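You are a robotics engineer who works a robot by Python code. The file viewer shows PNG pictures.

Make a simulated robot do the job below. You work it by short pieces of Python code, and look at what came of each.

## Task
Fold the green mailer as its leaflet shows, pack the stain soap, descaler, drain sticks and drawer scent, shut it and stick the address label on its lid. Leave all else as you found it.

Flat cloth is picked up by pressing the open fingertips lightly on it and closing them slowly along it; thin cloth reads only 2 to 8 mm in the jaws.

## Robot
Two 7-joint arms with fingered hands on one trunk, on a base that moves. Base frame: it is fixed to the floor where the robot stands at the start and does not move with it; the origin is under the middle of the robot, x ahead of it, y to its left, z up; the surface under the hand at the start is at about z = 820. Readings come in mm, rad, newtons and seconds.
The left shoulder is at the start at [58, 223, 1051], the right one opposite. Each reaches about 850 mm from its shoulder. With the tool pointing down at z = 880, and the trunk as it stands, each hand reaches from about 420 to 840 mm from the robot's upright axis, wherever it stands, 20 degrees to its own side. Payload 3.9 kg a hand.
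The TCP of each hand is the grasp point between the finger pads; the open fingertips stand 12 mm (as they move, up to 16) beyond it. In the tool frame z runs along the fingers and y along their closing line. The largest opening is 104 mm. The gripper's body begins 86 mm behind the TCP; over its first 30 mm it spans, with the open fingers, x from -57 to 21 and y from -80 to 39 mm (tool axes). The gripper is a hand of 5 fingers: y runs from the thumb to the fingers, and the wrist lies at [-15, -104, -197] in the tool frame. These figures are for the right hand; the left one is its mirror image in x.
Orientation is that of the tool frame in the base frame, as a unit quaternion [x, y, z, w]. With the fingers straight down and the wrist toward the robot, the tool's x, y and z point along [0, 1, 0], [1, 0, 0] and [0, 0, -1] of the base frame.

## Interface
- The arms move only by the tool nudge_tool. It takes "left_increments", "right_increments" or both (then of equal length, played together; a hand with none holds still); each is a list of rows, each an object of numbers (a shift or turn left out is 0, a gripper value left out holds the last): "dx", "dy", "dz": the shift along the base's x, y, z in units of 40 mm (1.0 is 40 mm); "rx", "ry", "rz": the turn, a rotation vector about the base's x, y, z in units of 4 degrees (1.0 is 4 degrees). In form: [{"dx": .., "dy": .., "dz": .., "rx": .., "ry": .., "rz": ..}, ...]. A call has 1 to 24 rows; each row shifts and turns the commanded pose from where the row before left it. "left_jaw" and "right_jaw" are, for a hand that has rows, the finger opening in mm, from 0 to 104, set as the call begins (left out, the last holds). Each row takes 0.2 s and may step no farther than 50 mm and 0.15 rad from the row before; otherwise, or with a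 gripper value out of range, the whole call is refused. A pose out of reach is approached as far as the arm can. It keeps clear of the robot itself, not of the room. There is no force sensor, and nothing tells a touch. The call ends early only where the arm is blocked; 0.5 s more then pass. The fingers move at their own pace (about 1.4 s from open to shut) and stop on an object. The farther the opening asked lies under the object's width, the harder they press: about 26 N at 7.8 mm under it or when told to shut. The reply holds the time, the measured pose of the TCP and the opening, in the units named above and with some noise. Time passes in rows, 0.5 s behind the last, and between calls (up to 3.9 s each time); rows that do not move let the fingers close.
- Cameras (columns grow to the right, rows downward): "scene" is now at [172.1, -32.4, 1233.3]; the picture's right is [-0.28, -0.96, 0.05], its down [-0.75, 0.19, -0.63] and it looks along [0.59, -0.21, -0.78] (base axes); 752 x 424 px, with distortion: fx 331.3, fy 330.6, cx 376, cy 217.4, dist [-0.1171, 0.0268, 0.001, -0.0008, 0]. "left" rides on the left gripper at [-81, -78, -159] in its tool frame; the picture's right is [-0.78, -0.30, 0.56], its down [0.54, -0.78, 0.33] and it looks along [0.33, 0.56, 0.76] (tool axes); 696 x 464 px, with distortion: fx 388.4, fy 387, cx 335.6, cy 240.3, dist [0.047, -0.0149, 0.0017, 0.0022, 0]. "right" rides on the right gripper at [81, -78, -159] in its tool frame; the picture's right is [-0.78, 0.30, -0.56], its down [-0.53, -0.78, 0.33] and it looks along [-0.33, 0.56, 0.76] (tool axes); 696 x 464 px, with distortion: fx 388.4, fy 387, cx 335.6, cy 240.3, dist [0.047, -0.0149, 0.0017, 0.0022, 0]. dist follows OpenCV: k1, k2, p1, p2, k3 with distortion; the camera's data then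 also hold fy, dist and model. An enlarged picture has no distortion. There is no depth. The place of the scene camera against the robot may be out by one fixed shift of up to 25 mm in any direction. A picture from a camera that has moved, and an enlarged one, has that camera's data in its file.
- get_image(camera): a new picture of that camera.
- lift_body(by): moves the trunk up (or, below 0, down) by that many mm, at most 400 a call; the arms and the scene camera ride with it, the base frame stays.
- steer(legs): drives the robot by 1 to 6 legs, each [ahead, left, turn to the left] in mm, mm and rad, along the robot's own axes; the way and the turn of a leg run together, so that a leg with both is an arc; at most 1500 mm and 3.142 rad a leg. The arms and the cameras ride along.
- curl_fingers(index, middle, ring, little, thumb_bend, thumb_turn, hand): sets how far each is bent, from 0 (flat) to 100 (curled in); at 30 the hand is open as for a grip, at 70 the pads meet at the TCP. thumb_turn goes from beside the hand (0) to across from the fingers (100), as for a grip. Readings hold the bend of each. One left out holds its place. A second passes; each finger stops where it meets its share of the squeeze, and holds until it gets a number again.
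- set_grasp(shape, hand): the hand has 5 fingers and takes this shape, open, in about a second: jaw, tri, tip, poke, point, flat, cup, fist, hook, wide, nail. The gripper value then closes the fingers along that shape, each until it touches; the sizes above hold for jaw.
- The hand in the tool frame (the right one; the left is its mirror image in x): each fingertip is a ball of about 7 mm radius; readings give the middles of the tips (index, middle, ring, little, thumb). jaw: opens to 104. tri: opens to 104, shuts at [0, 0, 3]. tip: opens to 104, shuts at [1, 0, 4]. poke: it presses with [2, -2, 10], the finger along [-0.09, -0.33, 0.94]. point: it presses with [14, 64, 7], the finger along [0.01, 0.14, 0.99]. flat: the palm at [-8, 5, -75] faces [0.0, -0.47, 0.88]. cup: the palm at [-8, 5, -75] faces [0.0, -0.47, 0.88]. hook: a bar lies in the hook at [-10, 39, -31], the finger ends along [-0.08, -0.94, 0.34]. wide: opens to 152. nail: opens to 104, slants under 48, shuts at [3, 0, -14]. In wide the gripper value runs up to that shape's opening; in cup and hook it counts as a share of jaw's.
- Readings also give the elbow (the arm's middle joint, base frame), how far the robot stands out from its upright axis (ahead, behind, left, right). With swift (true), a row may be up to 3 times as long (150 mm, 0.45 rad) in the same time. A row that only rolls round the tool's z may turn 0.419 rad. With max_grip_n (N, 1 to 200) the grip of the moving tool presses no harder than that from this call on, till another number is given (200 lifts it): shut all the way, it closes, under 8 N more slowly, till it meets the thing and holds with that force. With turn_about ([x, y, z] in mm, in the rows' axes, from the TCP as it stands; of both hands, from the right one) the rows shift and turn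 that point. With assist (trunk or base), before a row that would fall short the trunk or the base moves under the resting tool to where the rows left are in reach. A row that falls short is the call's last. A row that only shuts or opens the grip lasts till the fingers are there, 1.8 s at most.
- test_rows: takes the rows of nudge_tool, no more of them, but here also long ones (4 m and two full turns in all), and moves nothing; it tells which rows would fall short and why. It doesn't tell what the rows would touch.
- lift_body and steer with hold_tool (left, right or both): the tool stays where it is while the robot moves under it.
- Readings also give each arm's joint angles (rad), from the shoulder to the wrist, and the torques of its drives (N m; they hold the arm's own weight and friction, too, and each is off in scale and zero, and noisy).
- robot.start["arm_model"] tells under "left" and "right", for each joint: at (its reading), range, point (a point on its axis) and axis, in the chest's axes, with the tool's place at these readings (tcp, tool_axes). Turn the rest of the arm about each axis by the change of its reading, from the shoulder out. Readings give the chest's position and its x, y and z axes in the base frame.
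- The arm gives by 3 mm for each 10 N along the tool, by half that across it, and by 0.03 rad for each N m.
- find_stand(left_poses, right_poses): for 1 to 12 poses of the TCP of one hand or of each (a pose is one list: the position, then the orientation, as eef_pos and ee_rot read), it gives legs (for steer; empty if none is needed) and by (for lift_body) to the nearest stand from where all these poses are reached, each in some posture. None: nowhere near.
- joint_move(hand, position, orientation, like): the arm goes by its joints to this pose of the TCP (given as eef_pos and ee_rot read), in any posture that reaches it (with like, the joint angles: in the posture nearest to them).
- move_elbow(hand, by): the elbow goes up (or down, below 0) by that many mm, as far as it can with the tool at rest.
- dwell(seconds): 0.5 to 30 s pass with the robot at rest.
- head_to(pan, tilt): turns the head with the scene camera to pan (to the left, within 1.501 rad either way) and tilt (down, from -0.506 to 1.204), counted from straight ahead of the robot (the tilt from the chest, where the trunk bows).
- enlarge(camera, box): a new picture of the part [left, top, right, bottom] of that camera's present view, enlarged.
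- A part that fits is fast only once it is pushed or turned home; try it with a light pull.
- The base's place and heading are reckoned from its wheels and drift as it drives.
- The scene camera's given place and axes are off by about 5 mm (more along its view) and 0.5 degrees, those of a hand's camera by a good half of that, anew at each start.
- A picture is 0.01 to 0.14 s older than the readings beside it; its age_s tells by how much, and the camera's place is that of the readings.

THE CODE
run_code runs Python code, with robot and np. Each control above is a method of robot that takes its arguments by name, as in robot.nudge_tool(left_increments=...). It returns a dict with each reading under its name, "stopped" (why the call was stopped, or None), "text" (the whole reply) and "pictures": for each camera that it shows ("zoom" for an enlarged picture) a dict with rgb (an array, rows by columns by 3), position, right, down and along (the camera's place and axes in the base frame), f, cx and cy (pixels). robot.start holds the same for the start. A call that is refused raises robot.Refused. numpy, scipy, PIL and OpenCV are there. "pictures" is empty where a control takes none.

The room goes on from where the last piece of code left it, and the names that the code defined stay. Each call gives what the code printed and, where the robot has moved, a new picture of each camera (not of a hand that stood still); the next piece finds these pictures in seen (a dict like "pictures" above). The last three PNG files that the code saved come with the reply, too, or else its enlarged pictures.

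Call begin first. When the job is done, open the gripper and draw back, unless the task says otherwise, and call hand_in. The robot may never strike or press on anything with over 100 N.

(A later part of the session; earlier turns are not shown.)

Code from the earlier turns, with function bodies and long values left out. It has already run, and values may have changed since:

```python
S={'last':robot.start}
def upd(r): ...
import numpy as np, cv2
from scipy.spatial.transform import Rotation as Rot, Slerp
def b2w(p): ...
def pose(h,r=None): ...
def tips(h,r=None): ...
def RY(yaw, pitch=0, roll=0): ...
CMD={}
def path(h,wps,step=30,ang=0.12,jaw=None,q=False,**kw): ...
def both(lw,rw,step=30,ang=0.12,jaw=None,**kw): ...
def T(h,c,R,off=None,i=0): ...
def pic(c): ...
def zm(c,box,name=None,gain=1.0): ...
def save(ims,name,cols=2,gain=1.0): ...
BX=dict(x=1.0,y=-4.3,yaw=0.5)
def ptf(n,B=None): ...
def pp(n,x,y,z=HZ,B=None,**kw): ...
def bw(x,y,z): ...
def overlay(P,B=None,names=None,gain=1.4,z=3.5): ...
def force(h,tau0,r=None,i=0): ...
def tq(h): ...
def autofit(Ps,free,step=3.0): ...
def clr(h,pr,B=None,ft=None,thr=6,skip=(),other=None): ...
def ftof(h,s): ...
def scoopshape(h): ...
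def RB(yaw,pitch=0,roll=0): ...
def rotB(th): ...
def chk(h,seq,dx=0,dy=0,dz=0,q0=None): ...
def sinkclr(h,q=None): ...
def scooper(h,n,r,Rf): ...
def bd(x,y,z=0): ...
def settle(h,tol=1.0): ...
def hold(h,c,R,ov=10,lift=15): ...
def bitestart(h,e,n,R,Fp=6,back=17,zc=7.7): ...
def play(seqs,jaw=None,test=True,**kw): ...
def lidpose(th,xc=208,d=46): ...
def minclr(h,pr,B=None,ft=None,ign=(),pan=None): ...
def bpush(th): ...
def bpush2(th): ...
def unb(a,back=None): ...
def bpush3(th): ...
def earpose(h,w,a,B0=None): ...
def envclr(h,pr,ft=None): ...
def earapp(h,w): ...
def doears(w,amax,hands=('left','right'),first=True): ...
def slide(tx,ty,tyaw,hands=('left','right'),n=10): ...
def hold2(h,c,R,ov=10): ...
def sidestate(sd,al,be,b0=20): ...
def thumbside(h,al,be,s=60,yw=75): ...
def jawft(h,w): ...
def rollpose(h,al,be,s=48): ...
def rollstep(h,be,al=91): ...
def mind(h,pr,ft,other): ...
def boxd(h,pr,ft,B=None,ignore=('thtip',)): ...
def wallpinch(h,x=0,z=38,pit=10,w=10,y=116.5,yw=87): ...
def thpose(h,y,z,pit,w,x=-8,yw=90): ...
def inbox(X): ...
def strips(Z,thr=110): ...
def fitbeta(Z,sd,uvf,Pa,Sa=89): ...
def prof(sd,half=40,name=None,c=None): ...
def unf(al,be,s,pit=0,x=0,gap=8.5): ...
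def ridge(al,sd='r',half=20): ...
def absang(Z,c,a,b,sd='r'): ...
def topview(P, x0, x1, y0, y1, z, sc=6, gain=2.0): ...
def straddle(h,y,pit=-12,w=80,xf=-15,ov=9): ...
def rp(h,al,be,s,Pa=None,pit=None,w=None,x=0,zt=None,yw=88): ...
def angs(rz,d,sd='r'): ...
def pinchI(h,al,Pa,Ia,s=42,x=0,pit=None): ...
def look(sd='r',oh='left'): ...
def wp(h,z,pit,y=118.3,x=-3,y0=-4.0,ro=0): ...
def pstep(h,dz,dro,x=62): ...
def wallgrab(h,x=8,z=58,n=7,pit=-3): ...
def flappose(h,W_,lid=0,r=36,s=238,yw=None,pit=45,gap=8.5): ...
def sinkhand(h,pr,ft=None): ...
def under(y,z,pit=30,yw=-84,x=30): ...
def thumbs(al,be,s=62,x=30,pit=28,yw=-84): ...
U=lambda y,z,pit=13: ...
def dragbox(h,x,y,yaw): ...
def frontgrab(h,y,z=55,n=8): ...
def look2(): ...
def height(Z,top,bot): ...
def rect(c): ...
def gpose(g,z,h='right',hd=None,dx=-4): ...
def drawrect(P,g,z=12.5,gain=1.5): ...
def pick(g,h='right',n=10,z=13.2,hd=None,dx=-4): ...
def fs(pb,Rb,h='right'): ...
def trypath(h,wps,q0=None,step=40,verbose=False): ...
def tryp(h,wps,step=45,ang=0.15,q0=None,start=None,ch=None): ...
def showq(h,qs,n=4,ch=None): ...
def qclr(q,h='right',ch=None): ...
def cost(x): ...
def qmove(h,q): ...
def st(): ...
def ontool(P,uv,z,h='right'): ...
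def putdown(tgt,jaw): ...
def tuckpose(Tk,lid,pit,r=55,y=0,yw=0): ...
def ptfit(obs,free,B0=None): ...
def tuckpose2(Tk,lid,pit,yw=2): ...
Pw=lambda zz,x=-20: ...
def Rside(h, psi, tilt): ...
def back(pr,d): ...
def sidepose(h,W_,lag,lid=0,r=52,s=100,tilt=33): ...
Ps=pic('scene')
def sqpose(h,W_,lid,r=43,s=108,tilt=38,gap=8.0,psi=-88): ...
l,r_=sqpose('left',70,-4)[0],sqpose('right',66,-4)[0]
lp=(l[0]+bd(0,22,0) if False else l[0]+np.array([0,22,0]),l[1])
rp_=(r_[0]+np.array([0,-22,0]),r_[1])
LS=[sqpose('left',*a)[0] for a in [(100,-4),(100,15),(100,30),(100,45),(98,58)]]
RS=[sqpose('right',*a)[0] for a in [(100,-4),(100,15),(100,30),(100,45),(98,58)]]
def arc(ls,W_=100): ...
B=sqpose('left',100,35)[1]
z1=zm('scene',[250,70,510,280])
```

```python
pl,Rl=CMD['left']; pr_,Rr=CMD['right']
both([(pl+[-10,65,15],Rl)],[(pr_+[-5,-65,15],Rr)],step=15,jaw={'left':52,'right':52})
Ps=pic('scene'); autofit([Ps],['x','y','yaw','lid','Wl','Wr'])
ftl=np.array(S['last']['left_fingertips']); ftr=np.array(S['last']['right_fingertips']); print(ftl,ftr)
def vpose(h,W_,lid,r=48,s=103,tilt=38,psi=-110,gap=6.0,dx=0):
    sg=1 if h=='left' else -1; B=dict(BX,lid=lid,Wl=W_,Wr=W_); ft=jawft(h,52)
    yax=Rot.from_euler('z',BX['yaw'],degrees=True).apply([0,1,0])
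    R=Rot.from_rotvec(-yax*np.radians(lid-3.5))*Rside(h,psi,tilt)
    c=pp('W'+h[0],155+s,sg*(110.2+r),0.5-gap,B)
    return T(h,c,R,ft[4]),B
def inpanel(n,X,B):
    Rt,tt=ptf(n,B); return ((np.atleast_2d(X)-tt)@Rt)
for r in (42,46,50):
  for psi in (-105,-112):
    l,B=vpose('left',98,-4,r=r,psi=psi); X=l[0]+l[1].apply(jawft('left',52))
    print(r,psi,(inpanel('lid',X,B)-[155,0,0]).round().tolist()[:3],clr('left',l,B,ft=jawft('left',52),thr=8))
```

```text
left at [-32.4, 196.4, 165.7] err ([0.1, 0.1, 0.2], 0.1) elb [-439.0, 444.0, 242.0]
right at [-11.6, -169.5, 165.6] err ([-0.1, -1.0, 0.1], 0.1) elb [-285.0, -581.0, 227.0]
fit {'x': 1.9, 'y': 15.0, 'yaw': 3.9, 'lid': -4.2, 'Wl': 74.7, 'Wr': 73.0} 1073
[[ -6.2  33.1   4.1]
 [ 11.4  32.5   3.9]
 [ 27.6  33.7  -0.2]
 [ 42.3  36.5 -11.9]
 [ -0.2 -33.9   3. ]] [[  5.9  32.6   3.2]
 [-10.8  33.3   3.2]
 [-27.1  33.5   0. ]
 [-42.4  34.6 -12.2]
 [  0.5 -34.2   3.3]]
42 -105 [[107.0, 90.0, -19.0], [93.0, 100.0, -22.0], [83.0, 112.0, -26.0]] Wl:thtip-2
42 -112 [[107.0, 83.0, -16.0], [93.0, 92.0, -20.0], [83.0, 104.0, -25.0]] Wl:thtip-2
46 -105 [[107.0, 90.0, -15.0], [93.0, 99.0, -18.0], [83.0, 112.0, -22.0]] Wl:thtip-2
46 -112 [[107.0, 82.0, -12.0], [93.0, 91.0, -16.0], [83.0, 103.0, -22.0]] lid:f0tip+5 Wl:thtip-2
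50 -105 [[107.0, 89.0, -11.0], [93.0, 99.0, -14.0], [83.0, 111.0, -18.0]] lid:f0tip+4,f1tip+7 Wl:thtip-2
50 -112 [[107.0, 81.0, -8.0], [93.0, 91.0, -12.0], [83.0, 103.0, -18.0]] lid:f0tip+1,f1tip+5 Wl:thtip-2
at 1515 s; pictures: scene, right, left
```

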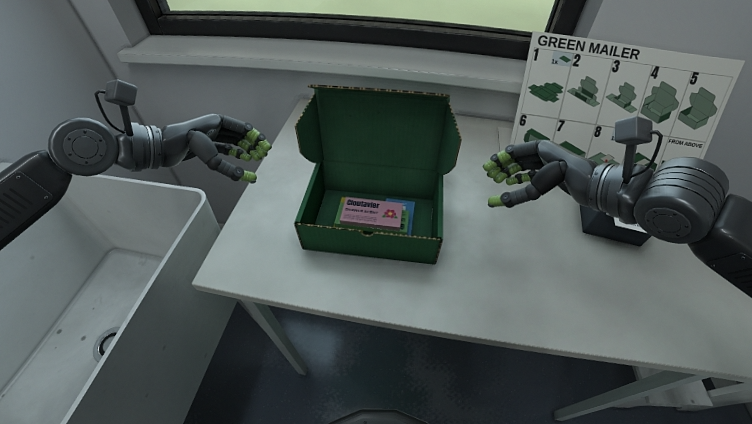

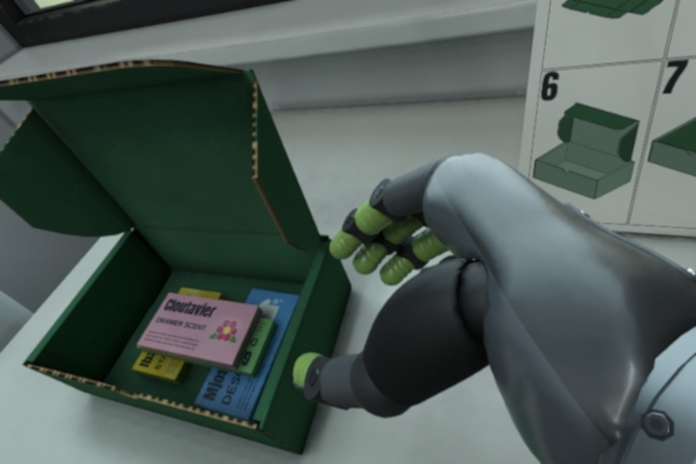

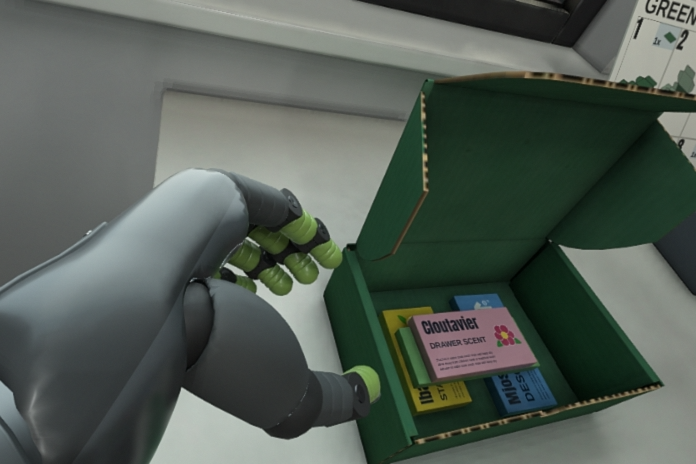

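```python
JW=46
def vpose(h,W_,lid,r=48,s=103,tilt=36,psi=-108,gap=6.5):
    sg=1 if h=='left' else -1; B=dict(BX,lid=lid,Wl=W_,Wr=W_); ft=jawft(h,JW)
    yax=Rot.from_euler('z',BX['yaw'],degrees=True).apply([0,1,0])
    R=Rot.from_rotvec(-yax*np.radians(lid-3.5))*Rside(h,psi,tilt)
    c=pp('W'+h[0],155+s,sg*(110.2+r),0.5-gap,B)
    return T(h,c,R,ft[4]),B
for a in [(74,-4,44),(100,-4,43),(100,10,47),(100,30,47),(98,58,47)]:
    l,B=vpose('left',a[0],a[1],r=a[2],s=105 if a[1]<0 else 98); X=l[0]+l[1].apply(jawft('left',JW))
    print(a,(inpanel('lid',X,B)-[155,0,0]).round().tolist()[:2],clr('left',l,B,ft=jawft('left',JW),thr=8))
V0={h:vpose(h,70,-4,r=42,s=106)[0] for h in('left','right')}
A0={h:(V0[h][0]+np.array([0,30 if h=='left' else -30,5]),V0[h][1]) for h in V0}
for h in V0: tryp(h,[A0[h],V0[h]]+[vpose(h,100,a,s=98)[0] for a in (0,20,40,58)],step=60,ang=0.3)
```

```text
(74, -4, 44) [[109.0, 107.0, -15.0], [95.0, 116.0, -18.0]] Wl:thtip-1,th+7
(100, -4, 43) [[109.0, 88.0, -11.0], [95.0, 97.0, -14.0]] lid:f0tip+4,f1tip+7 Wl:thtip-2
(100, 10, 47) [[102.0, 87.0, -7.0], [88.0, 96.0, -10.0]] lid:f0tip+0,f1tip+3 Wl:thtip-2
(100, 30, 47) [[102.0, 87.0, -7.0], [88.0, 96.0, -10.0]] lid:f0tip+0,f1tip+3 Wl:thtip-2
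(98, 58, 47) [[102.0, 89.0, -7.0], [88.0, 98.0, -10.0]] lid:f0tip+1,f1tip+3 Sl:th+6,thip+7 Pl:th+6,thtip+7,thip+7 Il:thtip+7 Wl:thtip-2
0 [ 25. 186. 179.] e0.0 m0.94 [ 1.06  0.85 -0.8   1.45  1.86 -1.04  0.4 ] elb [-352.  406.  222.] wr [-60. 360. 290.]
3 [ 64. 122. 181.] e0.0 m0.77 [ 1.13  0.56 -0.74  1.19  1.79 -1.21  0.26] elb [-281.  344.  210.] wr [ 10. 311. 287.]
6 [ 16. 118. 160.] e0.0 m0.86 [ 0.72  0.67 -0.48  1.63  1.73 -0.89 -0.09] elb [-367.  362.  136.] wr [-85. 304. 232.]
9 [-16. 116. 123.] e0.0 m0.76 [ 0.35  0.48 -0.16  1.72  1.83 -0.87 -0.81] elb [-431.  301.   57.] wr [-140.  301.  145.]
0 [  44. -151.  179.] e0.0 m0.63 [ 0.86  1.   -0.7   1.86  1.51 -0.84  0.91] elb [-229. -538.  214.] wr [ -17. -335.  290.]
3 [ 78. -82. 181.] e0.0 m0.92 [ 1.    0.71 -0.74  1.56  1.58 -0.98  0.67] elb [-172. -461.  194.] wr [  50. -277.  287.]
6 [ 30. -85. 160.] e0.0 m0.55 [ 0.69  0.85 -0.68  1.93  1.29 -0.54  0.51] elb [-236. -509.  161.] wr [ -45. -283.  232.]
9 [ -2. -88. 123.] e0.0 m0.48 [ 0.5   0.93 -0.81  2.    1.1   0.02  0.17] elb [-277. -533.  153.] wr [-100. -287.  145.]
at 1515 s; pictures: none, as the robot has not moved
```

```python
upd(robot.move_elbow(hand='left',by=40))
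both([(A0['left'][0]+[-10,20,0],A0['left'][1]),A0['left']],[(A0['right'][0]+[-10,-20,0],A0['right'][1]),A0['right']],jaw={'left':JW,'right':JW},step=15)
settle('left'); settle('right')
def varc(ls,step=6):
    both([vpose('left',a[0],a[1],r=a[2],s=a[3])[0] for a in ls],[vpose('right',a[0],a[1],r=a[2],s=a[3])[0] for a in ls],step=step,ang=0.06); print('sink',sinkclr('left'))
varc([(70,-4,42,106),(85,-4,42,106),(100,-4,43,106)])
varc([(100,2,45,103),(100,10,47,100),(100,20,47,98)])
B=dict(BX,lid=20,Wl=98,Wr=98); z1=zm('scene',[250,70,510,280]); save([overlay(z1,B,gain=2),overlay(pic('left'),B),overlay(pic('right'),B)],'a.png',cols=1)
```

```text
left at [81.7, 174.5, 193.5] err ([-0.3, -0.7, 0.7], 0.2) elb [-267.0, 358.0, 276.0]
right at [98.6, -133.8, 191.9] err ([-0.3, -0.6, -0.9], 0.3) elb [-174.0, -476.0, 209.0]
right rebased [-0.3 -0.6 -0.8] 0.3
left at [74.5, 123.7, 188.3] err ([-2.0, 0.3, -0.4], 0.2) elb [-269.0, 358.0, 269.0]
right at [90.7, -83.2, 188.4] err ([0.2, -1.0, -0.3], 0.4) elb [-163.0, -455.0, 204.0]
sink 151
left at [31.1, 120.4, 170.5] err ([0.1, 0.9, -0.3], 0.3) elb [-345.0, 402.0, 230.0]
right at [45.0, -85.5, 171.1] err ([0.0, -0.9, 0.3], 0.5) elb [-210.0, -498.0, 176.0]
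sink 123
at 1526 s; pictures: scene, right, left, a.png
```

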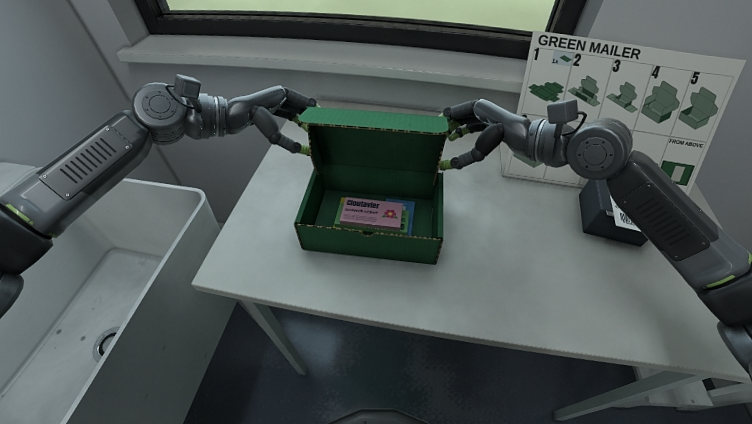

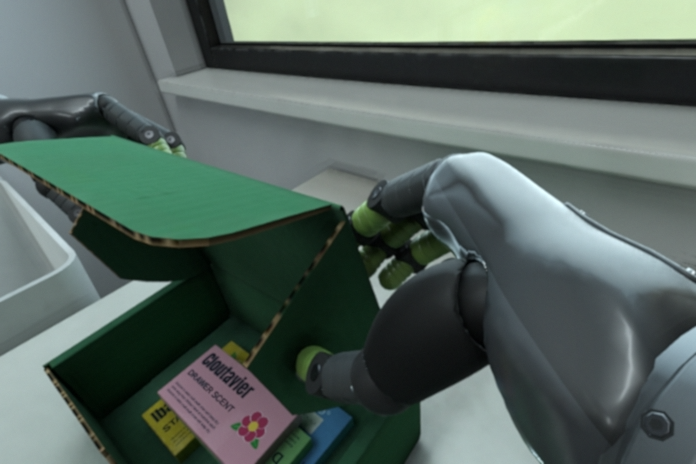

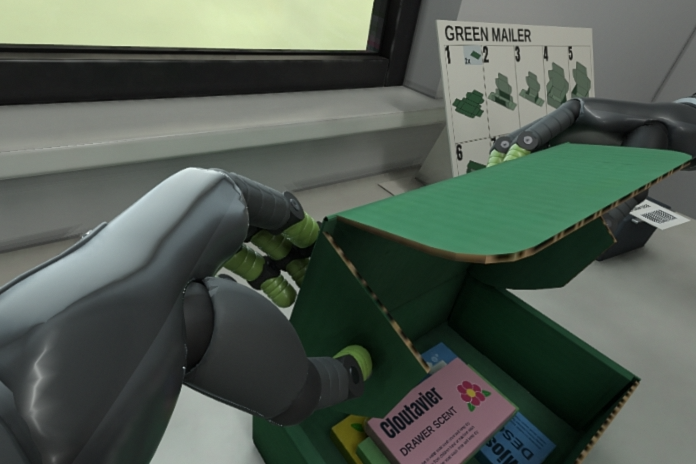

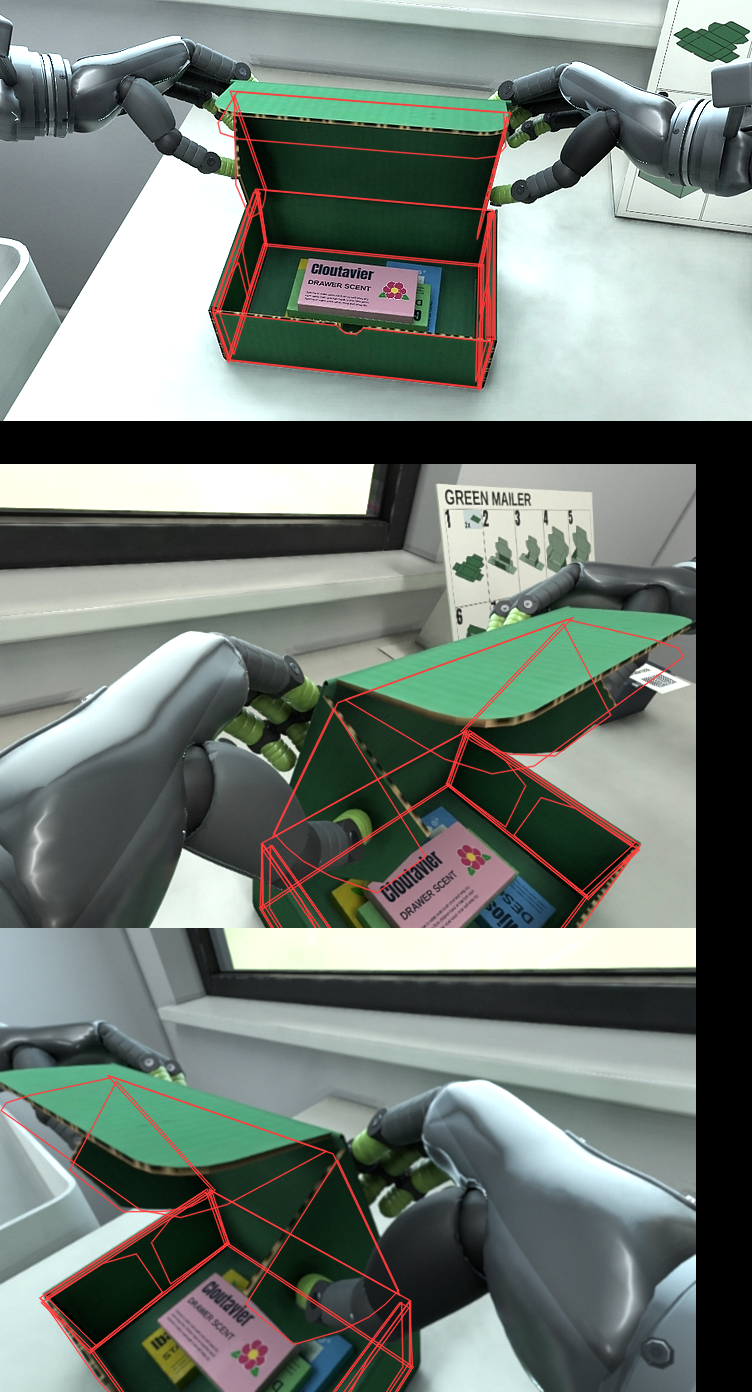

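```python
both([(None,None)]*2,[(None,None)]*2,jaw={'left':40,'right':40})
tl=tq('left'); tr=tq('right')
varc([(100,27,47,98),(100,34,47,98),(100,41,47,98)]); print(force('left',tl).round(1),force('right',tr).round(1))
B=dict(BX,lid=38,Wl=98,Wr=98,tuck=62); z1=zm('scene',[250,70,510,280]); save([overlay(z1,B,gain=2),overlay(pic('left'),B),overlay(pic('right'),B)],'a.png',cols=1)
```

```text
left at [31.0, 119.3, 171.5] err ([-0.1, -0.2, 0.7], 0.3) elb [-345.0, 402.0, 230.0]
right at [44.9, -84.3, 173.1] err ([-0.1, 0.3, 2.3], 0.2) elb [-209.0, -497.0, 175.0]
left at [1.3, 118.6, 150.5] err ([-0.4, 1.1, 1.9], 0.3) elb [-400.0, 406.0, 182.0]
right at [14.5, -86.9, 148.4] err ([-1.2, -0.3, -0.2], 0.1) elb [-255.0, -522.0, 157.0]
sink 76
[ 4.  -2.4  1.5] [ 3.3  5.5 -0.4]
at 1529 s; pictures: scene, right, left, a.png
```

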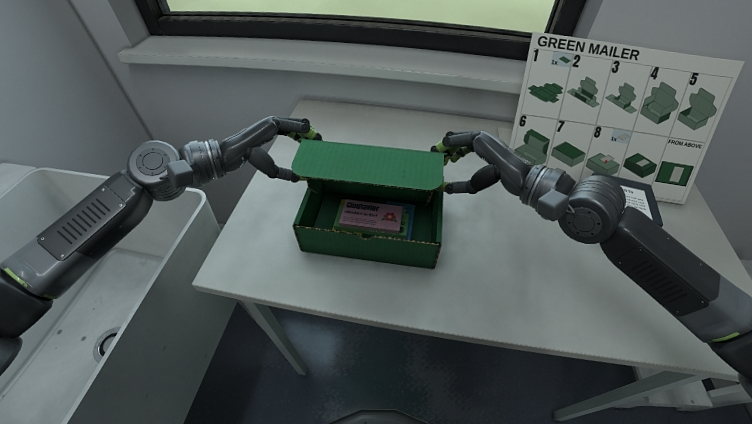

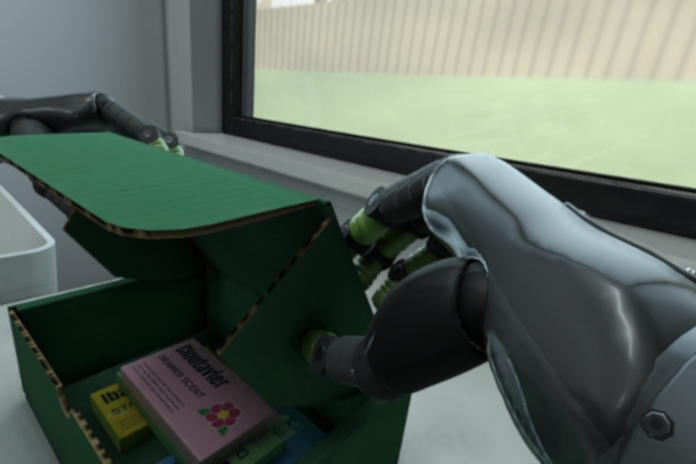

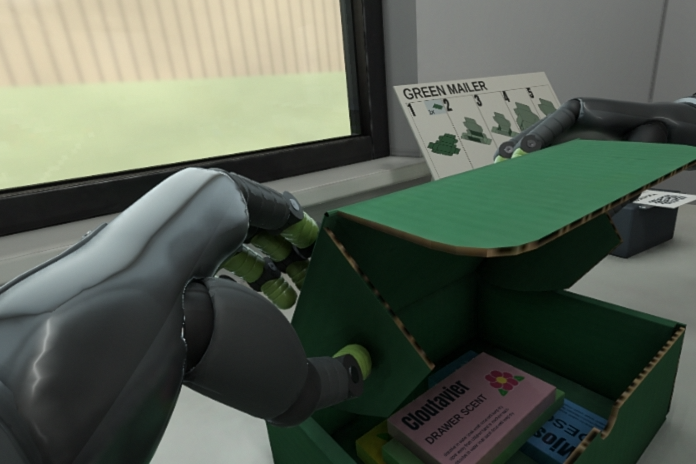

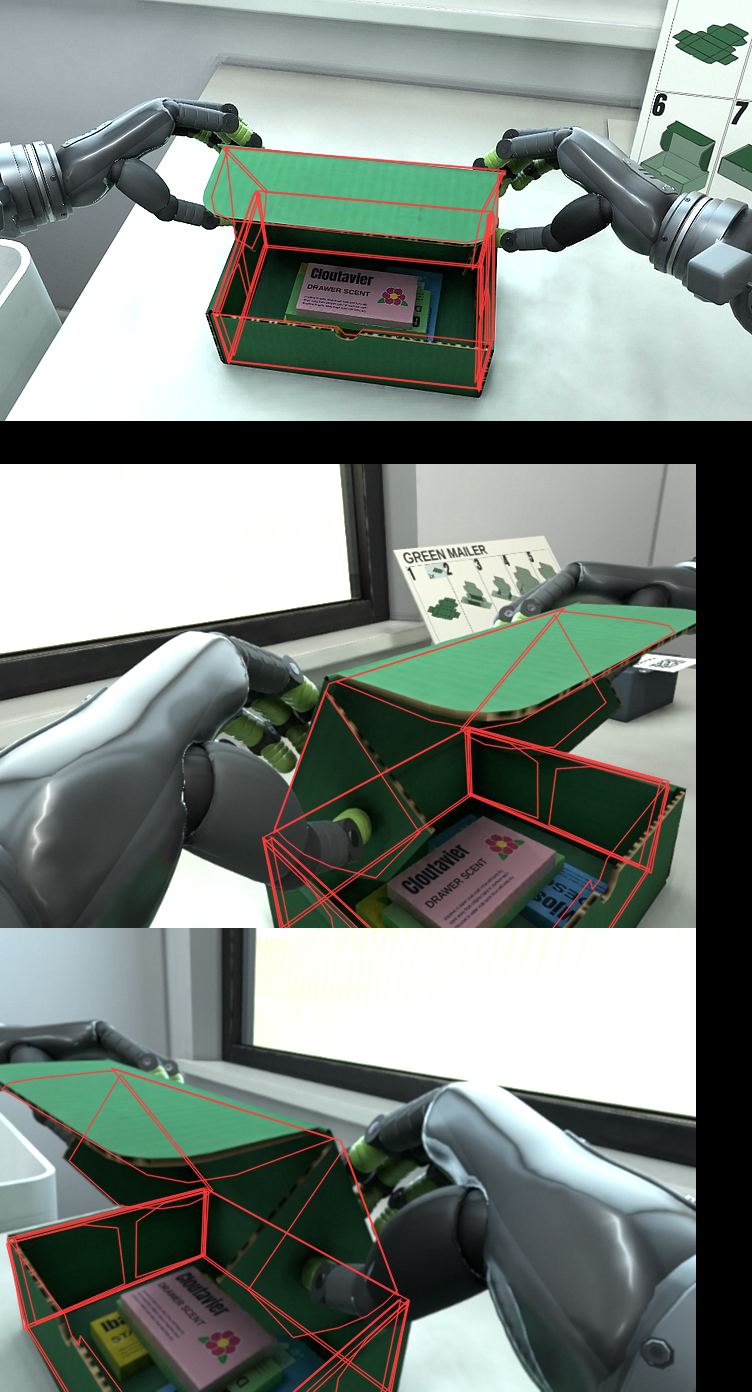

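```python
upd(robot.move_elbow(hand='left',by=60)); upd(robot.move_elbow(hand='right',by=30))
BX.update(x=-2.5,yaw=3.3)
varc([(99,47,47,99),(98,53,46,100),(97,60,44,101)])
B=dict(BX,lid=56,Wl=96,Wr=96,tuck=62); z1=zm('scene',[250,70,510,280]); save([overlay(z1,B,gain=2),overlay(pic('left'),B),overlay(pic('right'),B)],'a.png',cols=1)
print(tips('left').round(),tips('right').round())
```

```text
left at [-22.4, 120.8, 125.4] err ([-1.7, 1.5, 0.6], 0.3) elb [-437.0, 400.0, 150.0]
right at [-8.8, -90.0, 125.2] err ([-0.2, 0.7, 0.4], 0.2) elb [-288.0, -533.0, 140.0]
sink 38
[[ -9. 105. 148.]
 [  1. 117. 143.]
 [ 11. 130. 137.]
 [ 19. 148. 141.]
 [-34. 127. 104.]] [[  -1.  -76.  145.]
 [  12.  -86.  137.]
 [  21.  -98.  130.]
 [  31. -114.  133.]
 [ -20.  -95.  105.]]
at 1534 s; pictures: scene, right, left, a.png
```

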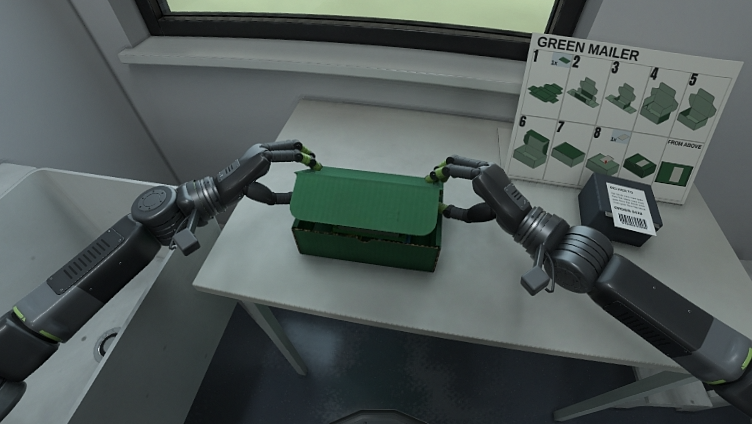

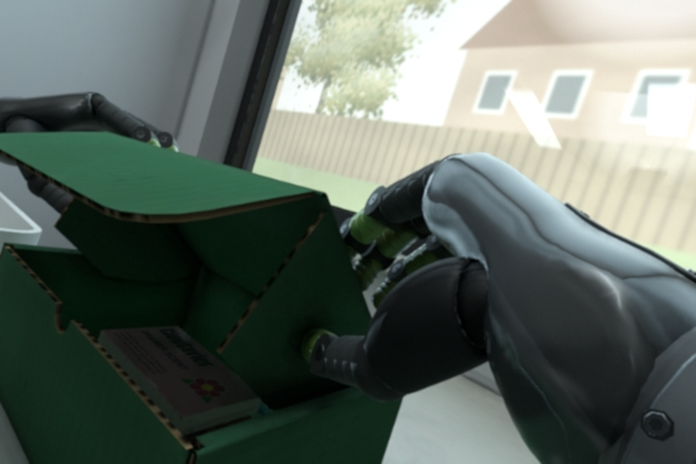

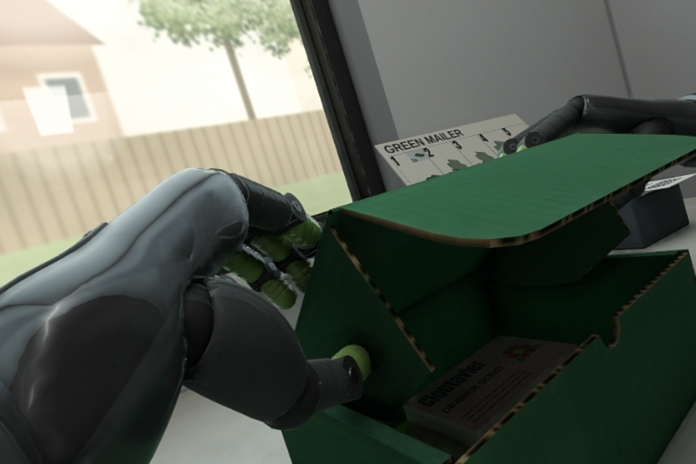

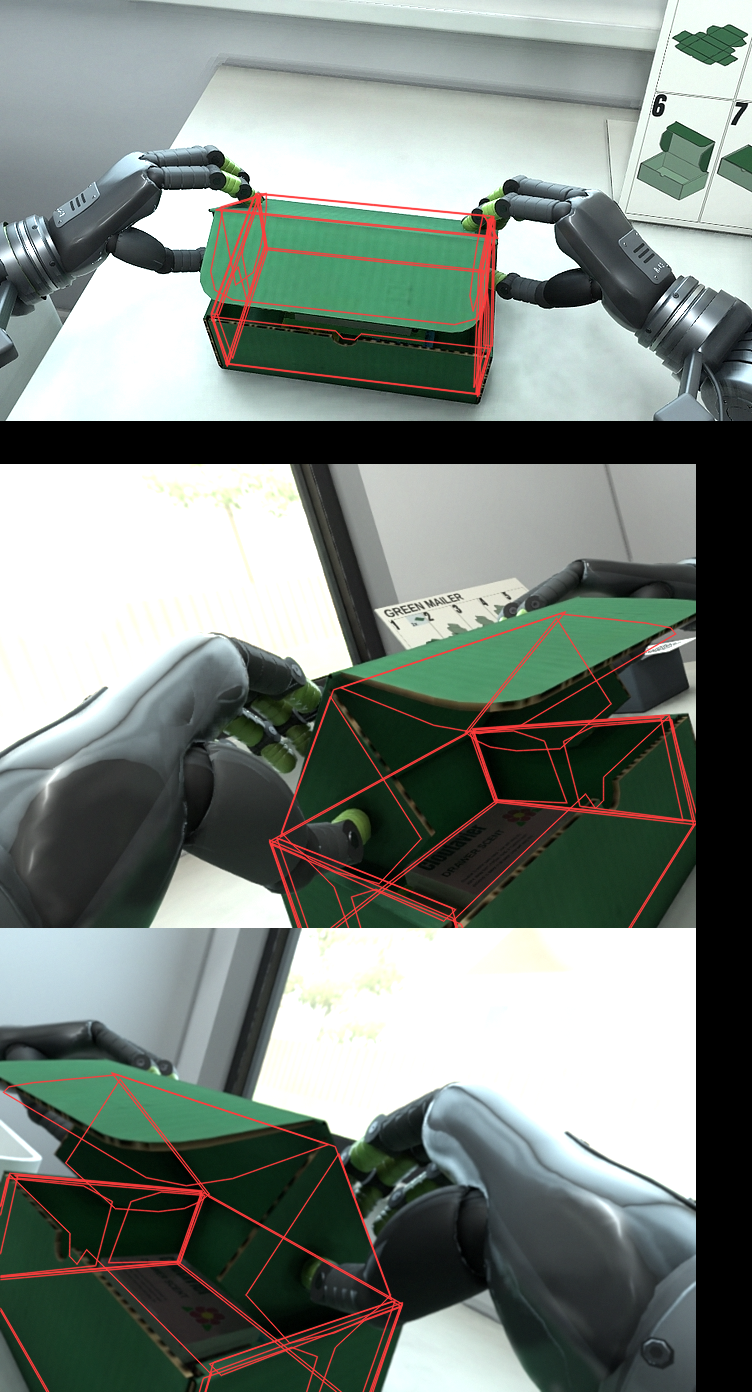

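```python
pl,Rl=CMD['left']; pr_,Rr=CMD['right']
both([(pl+[0,8,0],Rl)],[(pr_+[0,-10,0],Rr)],step=4)
upd(robot.move_elbow(hand='right',by=60))
path('right',[(pr_+[3,-25,12],Rr),(pr_+[0,-70,45],Rr),(np.array([-20,-190,230.]),RY(50,15))],step=20,jaw=58)
Ps=pic('scene'); z1=zm('scene',[260,130,480,290],'b.png',gain=2.0); Pl=pic('left'); Pr=pic('right'); print(sinkclr('left'))
```

```text
left at [-22.6, 126.5, 125.2] err ([-1.9, -0.8, 0.4], 0.2) elb [-437.0, 394.0, 149.0]
right at [-8.7, -99.8, 126.3] err ([-0.1, 0.9, 1.5], 0.2) elb [-292.0, -542.0, 150.0]
right at [-19.6, -188.5, 229.1] err ([0.4, 1.5, -0.9], 0.4) w 56.8 elb [-235.0, -565.0, 285.0]
37
at 1539 s; pictures: scene, right, left, b.png
```

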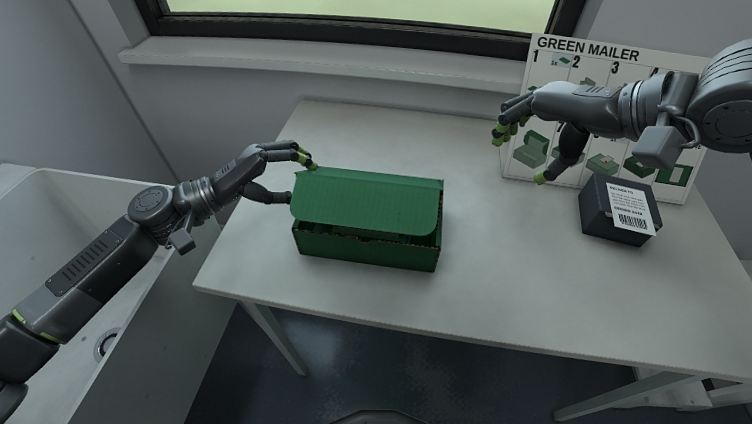

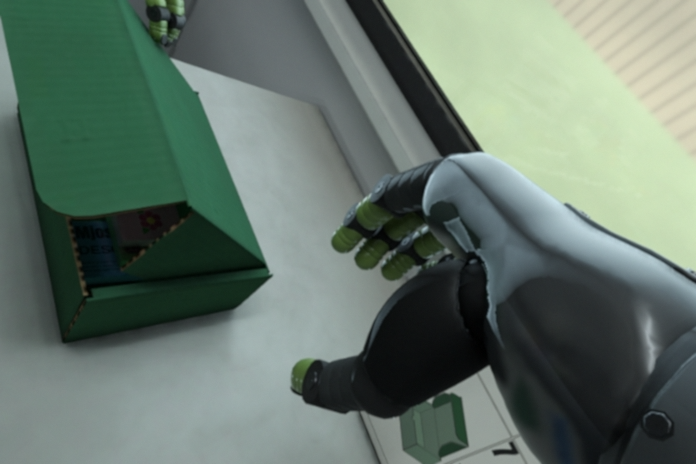

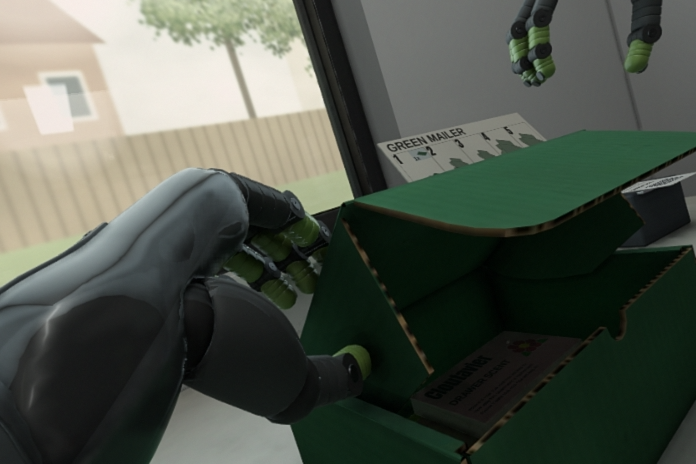

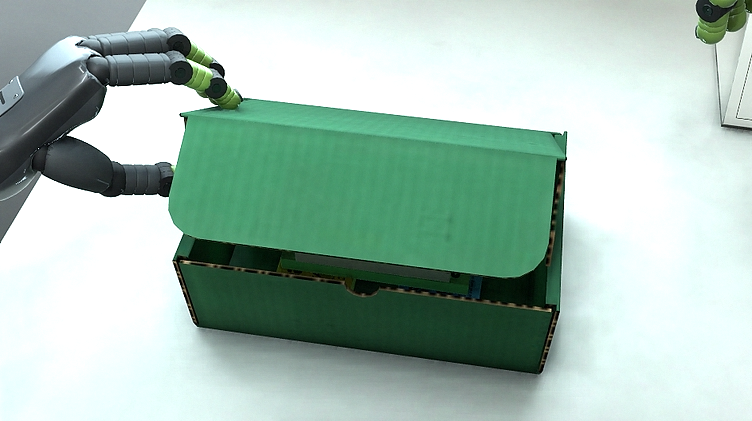

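```python
obs=[(z1,'F',-76.5,118.7,0,(195,326)),(z1,'F',-76.5,-118.7,0,(541,373)),(z1,'F',-155.5,118.7,0,(174,262)),(z1,'F',-155.5,-118.7,0,(557,310)),
(z1,'lid',303.5,111,0,(181,115)),(z1,'lid',303.5,-111,0,(564,158)),(z1,'tuck',375,84,0,(206,239)),(z1,'tuck',375,-84,0,(505,277)),
(Pr,'F',-76.5,-120,0,(63,341)),(Pr,'lid',303.5,-108,0,(187,203)),(Pr,'Wr',273,-179,0.5,(124,271)),(Pr,'B',155,-120,0,(271,275)),
(Pl,'lid',303.5,110,0,(345,203)),(Pl,'Wl',273,179,0.5,(430,374)),(Pl,'tuck',375,84,0,(533,232))]
B=ptfit(obs,['x','y','yaw','lid','tuck'],dict(BX,lid=52,Wl=90,Wr=90,tuck=60))
BX.update({k:B[k] for k in('x','y','yaw','lid','tuck','Wl','Wr')})
save([overlay(z1,gain=2),overlay(Pl),overlay(Pr)],'a.png',cols=1)
def tv(lid,Tk,r=48,d=27,y=-8,yw=0):
    B=dict(BX,lid=lid,tuck=Tk); th=pp('tuck',303.5+r,y,0.5-7,B); fi=pp('lid',303.5-d,y,0.5-7,B)
    v=fi-th; w=np.linalg.norm(v)-14; pit=np.degrees(np.arcsin(v[2]/np.linalg.norm(v)))
    return T('right',(th+fi)/2,RB(yw,pit),[0,0,3]),B,w,pit
for a in [(52,60),(58,70),(62,85),(64,97),(65.5,105),(68,102),(71,100),(75,97)]:
    pr,B,w,pit=tv(*a); tip=inpanel('base',pp('tuck',375,0,0.5,B),B)[0]
    print(a,pr[0].round(),round(w),round(pit),'tip',tip.round(1),clr('right',pr,B,ft=jawft('right',w),thr=6))
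print(inpanel('base',pp('F',-155.5,30,3.5),BX).round(1),inpanel('base',pp('lid',155,30,3.5),BX).round(1))
```

```text
{'x': np.float64(-10.4), 'y': np.float64(14.1), 'yaw': np.float64(2.2), 'lid': np.float64(55.5), 'tuck': np.float64(61.2)} [6.0, 4.0, -5.0, 4.0, 4.0, 6.0, -4.0, 8.0, 3.0, -3.0, 3.0, -2.0, -3.0, -1.0, -1.0, -0.0, -4.0, 0.0, 10.0, 4.0, 5.0, -0.0, 3.0, -2.0, -1.0, 5.0, -6.0, 2.0, 13.0, 1.0]
(52, 60) [-51.   5. 172.] 60 -3 tip [-98.2   0.  157.5] lid:f1tip-1,f0tip-0,f2tip+3 tuck:thtip-0
(58, 70) [-59.   4. 155.] 58 9 tip [-99.4  -0.  127.3] lid:f1tip-1,f0tip-0,f2tip+3 tuck:thtip-0
(62, 85) [-61.   4. 141.] 54 23 tip [-89.1  -0.  101.4] lid:f1tip-1,f0tip-0,f2tip+3 tuck:thtip-0
(64, 97) [-59.   4. 132.] 50 33 tip [-76.7   0.   88. ] lid:f1tip-0,f0tip-0,f2tip+2 tuck:thtip-0
(65.5, 105) [-57.   4. 127.] 47 40 tip [-67.4   0.   80.7] lid:f1tip-0,f0tip-0,f2tip+2 tuck:thtip-0
(68, 102) [-60.   4. 122.] 49 41 tip [-70.9  -0.   75.1] lid:f1tip-0,f0tip-0,f2tip+2 tuck:thtip-0
(71, 100) [-63.   4. 116.] 49 42 tip [-72.8   0.   67.7] F:thtip+2 lid:f1tip-0,f0tip-0,f2tip+2 tuck:thtip-0
(75, 97) [-66.   4. 107.] 50 44 tip [-75.3   0.   57.7] F:thtip-6,th+5 lid:f1tip-0,f0tip-0,f2tip+2 tuck:thtip-0
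[[-77.8  30.   81. ]] [[80.4 30.  79.2]]
at 1539 s; pictures: a.png
```

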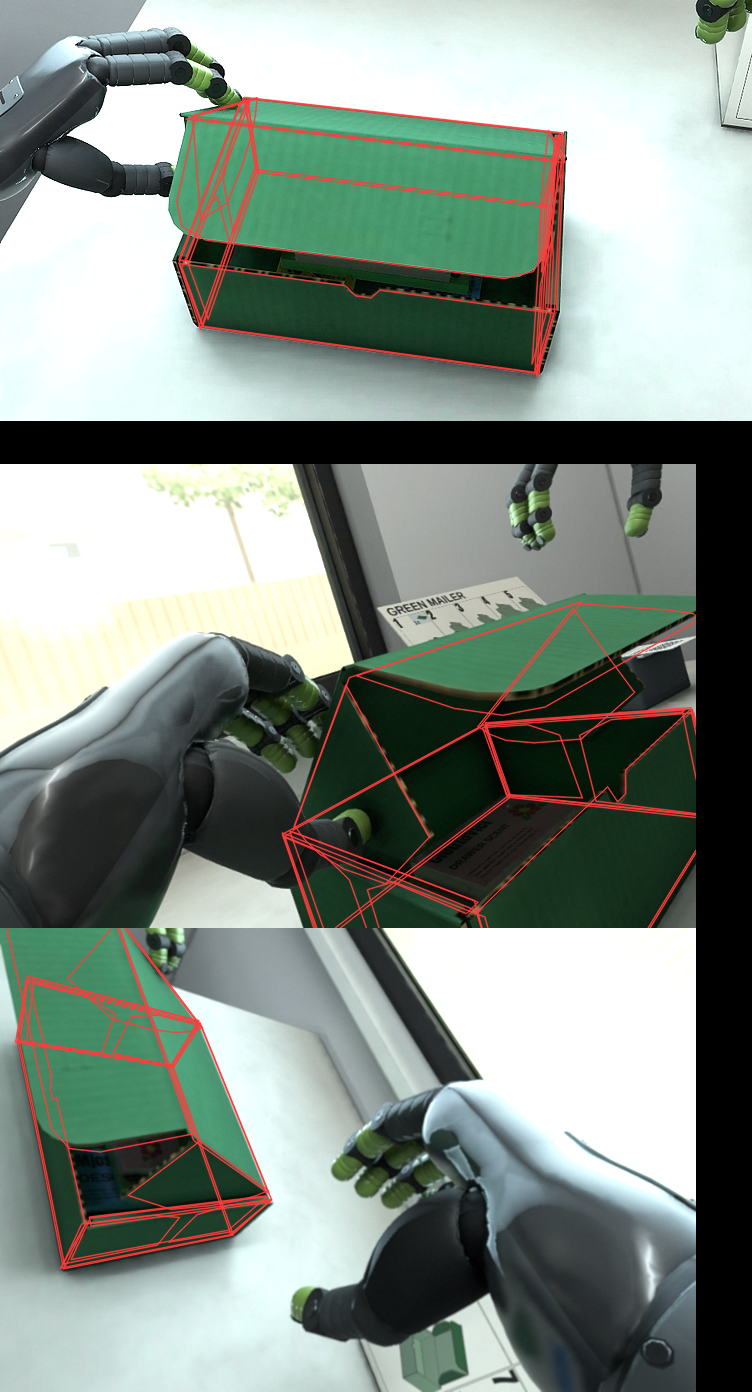

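```python
def tv(lid,Tk,r=48,d=34,y=0,yw=22,gap=7):
    B=dict(BX,lid=lid,tuck=Tk); th=pp('tuck',303.5+r,y,0.5-gap,B); f0=pp('lid',303.5-d,y,0.5-gap,B)
    ey=bw(0,1,0)-bw(0,0,0); v=f0-th; fi=f0+ey*np.linalg.norm(v)*np.tan(np.radians(yw)); v=fi-th; w=np.linalg.norm(v)-14
    yv=v/np.linalg.norm(v); u=np.cross(f0-th,ey); u/=np.linalg.norm(u); z=-u; R=Rot.from_matrix(np.c_[np.cross(yv,z),yv,z])
    return T('right',(th+fi)/2,R,[0,0,3]),B,w
TS=[(55.5,61),(58,72),(61,87),(63,98),(64.5,103),(68,101),(71,98)]
for a in TS:
    pr,B,w=tv(*a); print(a,pr[0].round(),round(w),pr[1].apply([0,0,1]).round(2),clr('right',pr,B,ft=jawft('right',w),thr=6,other=pose('left')))
p0=tv(*TS[0])[0]; tryp('right',[back(p0,40)]+[tv(*a)[0] for a in TS],step=60,ang=0.2)
def stoppose(z,y=25,pit=0,g=7.0): return T('left',bw(82+g,y,z),RB(-94,pit),[-3,0,3.5])
for z in (66,): print(stoppose(z)[0],clr('left',stoppose(z),ft=jawft('left',60),thr=8,other=tv(*TS[0])[0]),clr('left',stoppose(z),tv(*TS[-1])[1],ft=jawft('left',60),thr=8,other=tv(*TS[-1])[0]))
tryp('left',[(np.array([10,200,200.]),RY(-85,20)),(np.array([85,110,190.]),RY(-90,5)),stoppose(150),stoppose(66)],step=60,ang=0.2)
```

```text
(55.5, 61) [-54.  29. 162.] 72 [-0.04 -0.   -1.  ] lid:f0tip-2,f1tip+2 tuck:thtip+0
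(58, 72) [-56.  28. 152.] 69 [ 0.12  0.   -0.99] lid:f0tip-2,f1tip+2 tuck:thtip+0
(61, 87) [-57.  27. 140.] 63 [ 0.32  0.01 -0.95] lid:f0tip-2,f1tip+3 tuck:thtip+0
(63, 98) [-55.  26. 133.] 59 [ 0.46  0.02 -0.89] lid:f0tip-2,f1tip+3 tuck:thtip+0
(64.5, 103) [-55.  26. 128.] 56 [ 0.53  0.02 -0.85] lid:f0tip-2,f1tip+3 tuck:thtip+0
(68, 101) [-58.  26. 121.] 57 [ 0.56  0.02 -0.83] lid:f0tip-2,f1tip+3 tuck:thtip+0
(71, 98) [-61.  26. 115.] 59 [ 0.58  0.02 -0.81] lid:f0tip-2,f1tip+3 tuck:thtip+0
0 [ -28. -135.  223.] e0.0 m0.27 [ 1.31  0.95 -0.96  2.22  1.16 -1.27  0.64] elb [-181. -518.  282.] wr [-117. -245.  397.]
3 [-53.  29. 202.] e0.0 m0.44 [ 1.7   0.32 -1.43  1.88  1.11 -1.54  1.31] elb [ -97. -326.  361.] wr [-133.  -28.  403.]
6 [-57.  27. 146.] e0.0 m0.43 [ 1.7   0.29 -1.69  2.06  0.73 -1.51  1.58] elb [ -96. -317.  356.] wr [-187.  -31.  319.]
9 [-55.  26. 128.] e0.0 m0.24 [ 1.58  0.22 -1.84  2.14  0.25 -1.74  1.65] elb [ -96. -295.  313.] wr [-235.  -34.  247.]
11 [-61.  26. 115.] e0.0 m0.17 [ 1.41  0.23 -1.79  2.14  0.05 -1.8   1.54] elb [-103. -298.  262.] wr [-248.  -35.  222.]
[80.57 42.4  69.5 ] B:f0tip-5,f0-5,th+4 lid:f0-5,th+4,thip+5 B:f0tip-5,f0-5,th+4 lid:f0-5,th+4,thip+5
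0 [-15. 142. 140.] e0.0 m0.55 [ 0.63  0.81 -0.56  1.61  2.28 -0.81 -1.07] elb [-409.  389.  146.] wr [-113.  338.  184.]
3 [  4. 185. 185.] e0.0 m0.46 [ 1.09  0.65 -0.6   1.22  1.99 -1.52 -1.1 ] elb [-305.  366.  211.] wr [-18. 370. 310.]
6 [ 85. 110. 190.] e0.0 m0.31 [ 1.55  0.21 -1.01  0.6   1.8  -1.66 -1.33] elb [-197.  248.  318.] wr [100. 231. 377.]
9 [ 81.  42. 111.] e0.0 m0.48 [ 1.44  0.14 -1.13  0.71  1.75 -1.5  -1.27] elb [-193.  224.  281.] wr [ 99. 146. 309.]
10 [81. 42. 69.] e0.0 m0.50 [ 1.38  0.13 -1.14  0.68  1.73 -1.45 -1.33] elb [-195.  219.  261.] wr [ 99. 146. 267.]
at 1539 s; pictures: none, as the robot has not moved
```

```python
def stoppose(z,y=15,pit=0,g=8.0): return T('left',bw(82+g,y,z),RB(-86,pit),[-3,0,3.5])
print(clr('left',stoppose(66),ft=jawft('left',60),thr=8,other=tv(*TS[0])[0]))
p0,B,w=tv(55.5,61,gap=9)
path('right',[(p0[0]+[0,-60,65],p0[1]),back(p0,30)],jaw=70,step=25); settle('right'); path('right',[p0],step=8); print(tips('right').round())
pl,Rl=CMD['left']
path('left',[(pl+[5,12,10],Rl),(pl+[10,55,40],Rl)],step=12,jaw=60)
wps=[(np.array([20,215,210.]),RY(-85,20)),(np.array([95,130,200.]),RY(-88,5)),stoppose(150,g=18),stoppose(110,g=16)]
for w_ in wps: print(clr('left',w_,ft=jawft('left',60),thr=15,other=pose('right')))
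path('left',wps,step=25); settle('left'); print(sinkclr('left'))
save([overlay(pic('scene'),gain=1.6),overlay(pic('left')),overlay(pic('right'))],'a.png',cols=1)
```

```text
B:th-2,thip+0,f0+0 lid:th-1,thip+0,f0+0 hands:cam/palm+23
right at [-53.5, 29.6, 194.4] err ([-0.7, 0.6, 0.5], 0.3) w 71.1 elb [-97.0, -310.0, 293.0]
right at [-55.9, 28.7, 163.6] err ([-1.8, -0.2, -0.3], 0.3) w 71.1 elb [-100.0, -315.0, 278.0]
[[-21.  52. 158.]
 [-13.  35. 157.]
 [ -7.  22. 162.]
 [  2.   9. 174.]
 [-95.  11. 162.]]
left at [-10.8, 182.9, 165.6] err ([-0.1, 0.6, 0.8], 0.2) w 60.0 elb [-435.0, 402.0, 154.0]




left at [89.9, 33.2, 114.2] err ([-0.0, 0.0, 0.7], 0.4) w 60.0 elb [-196.0, 228.0, 277.0]
left rebased [-1.  -1.2  0.5] 0.4
190
at 1553 s; pictures: scene, right, left, a.png
```

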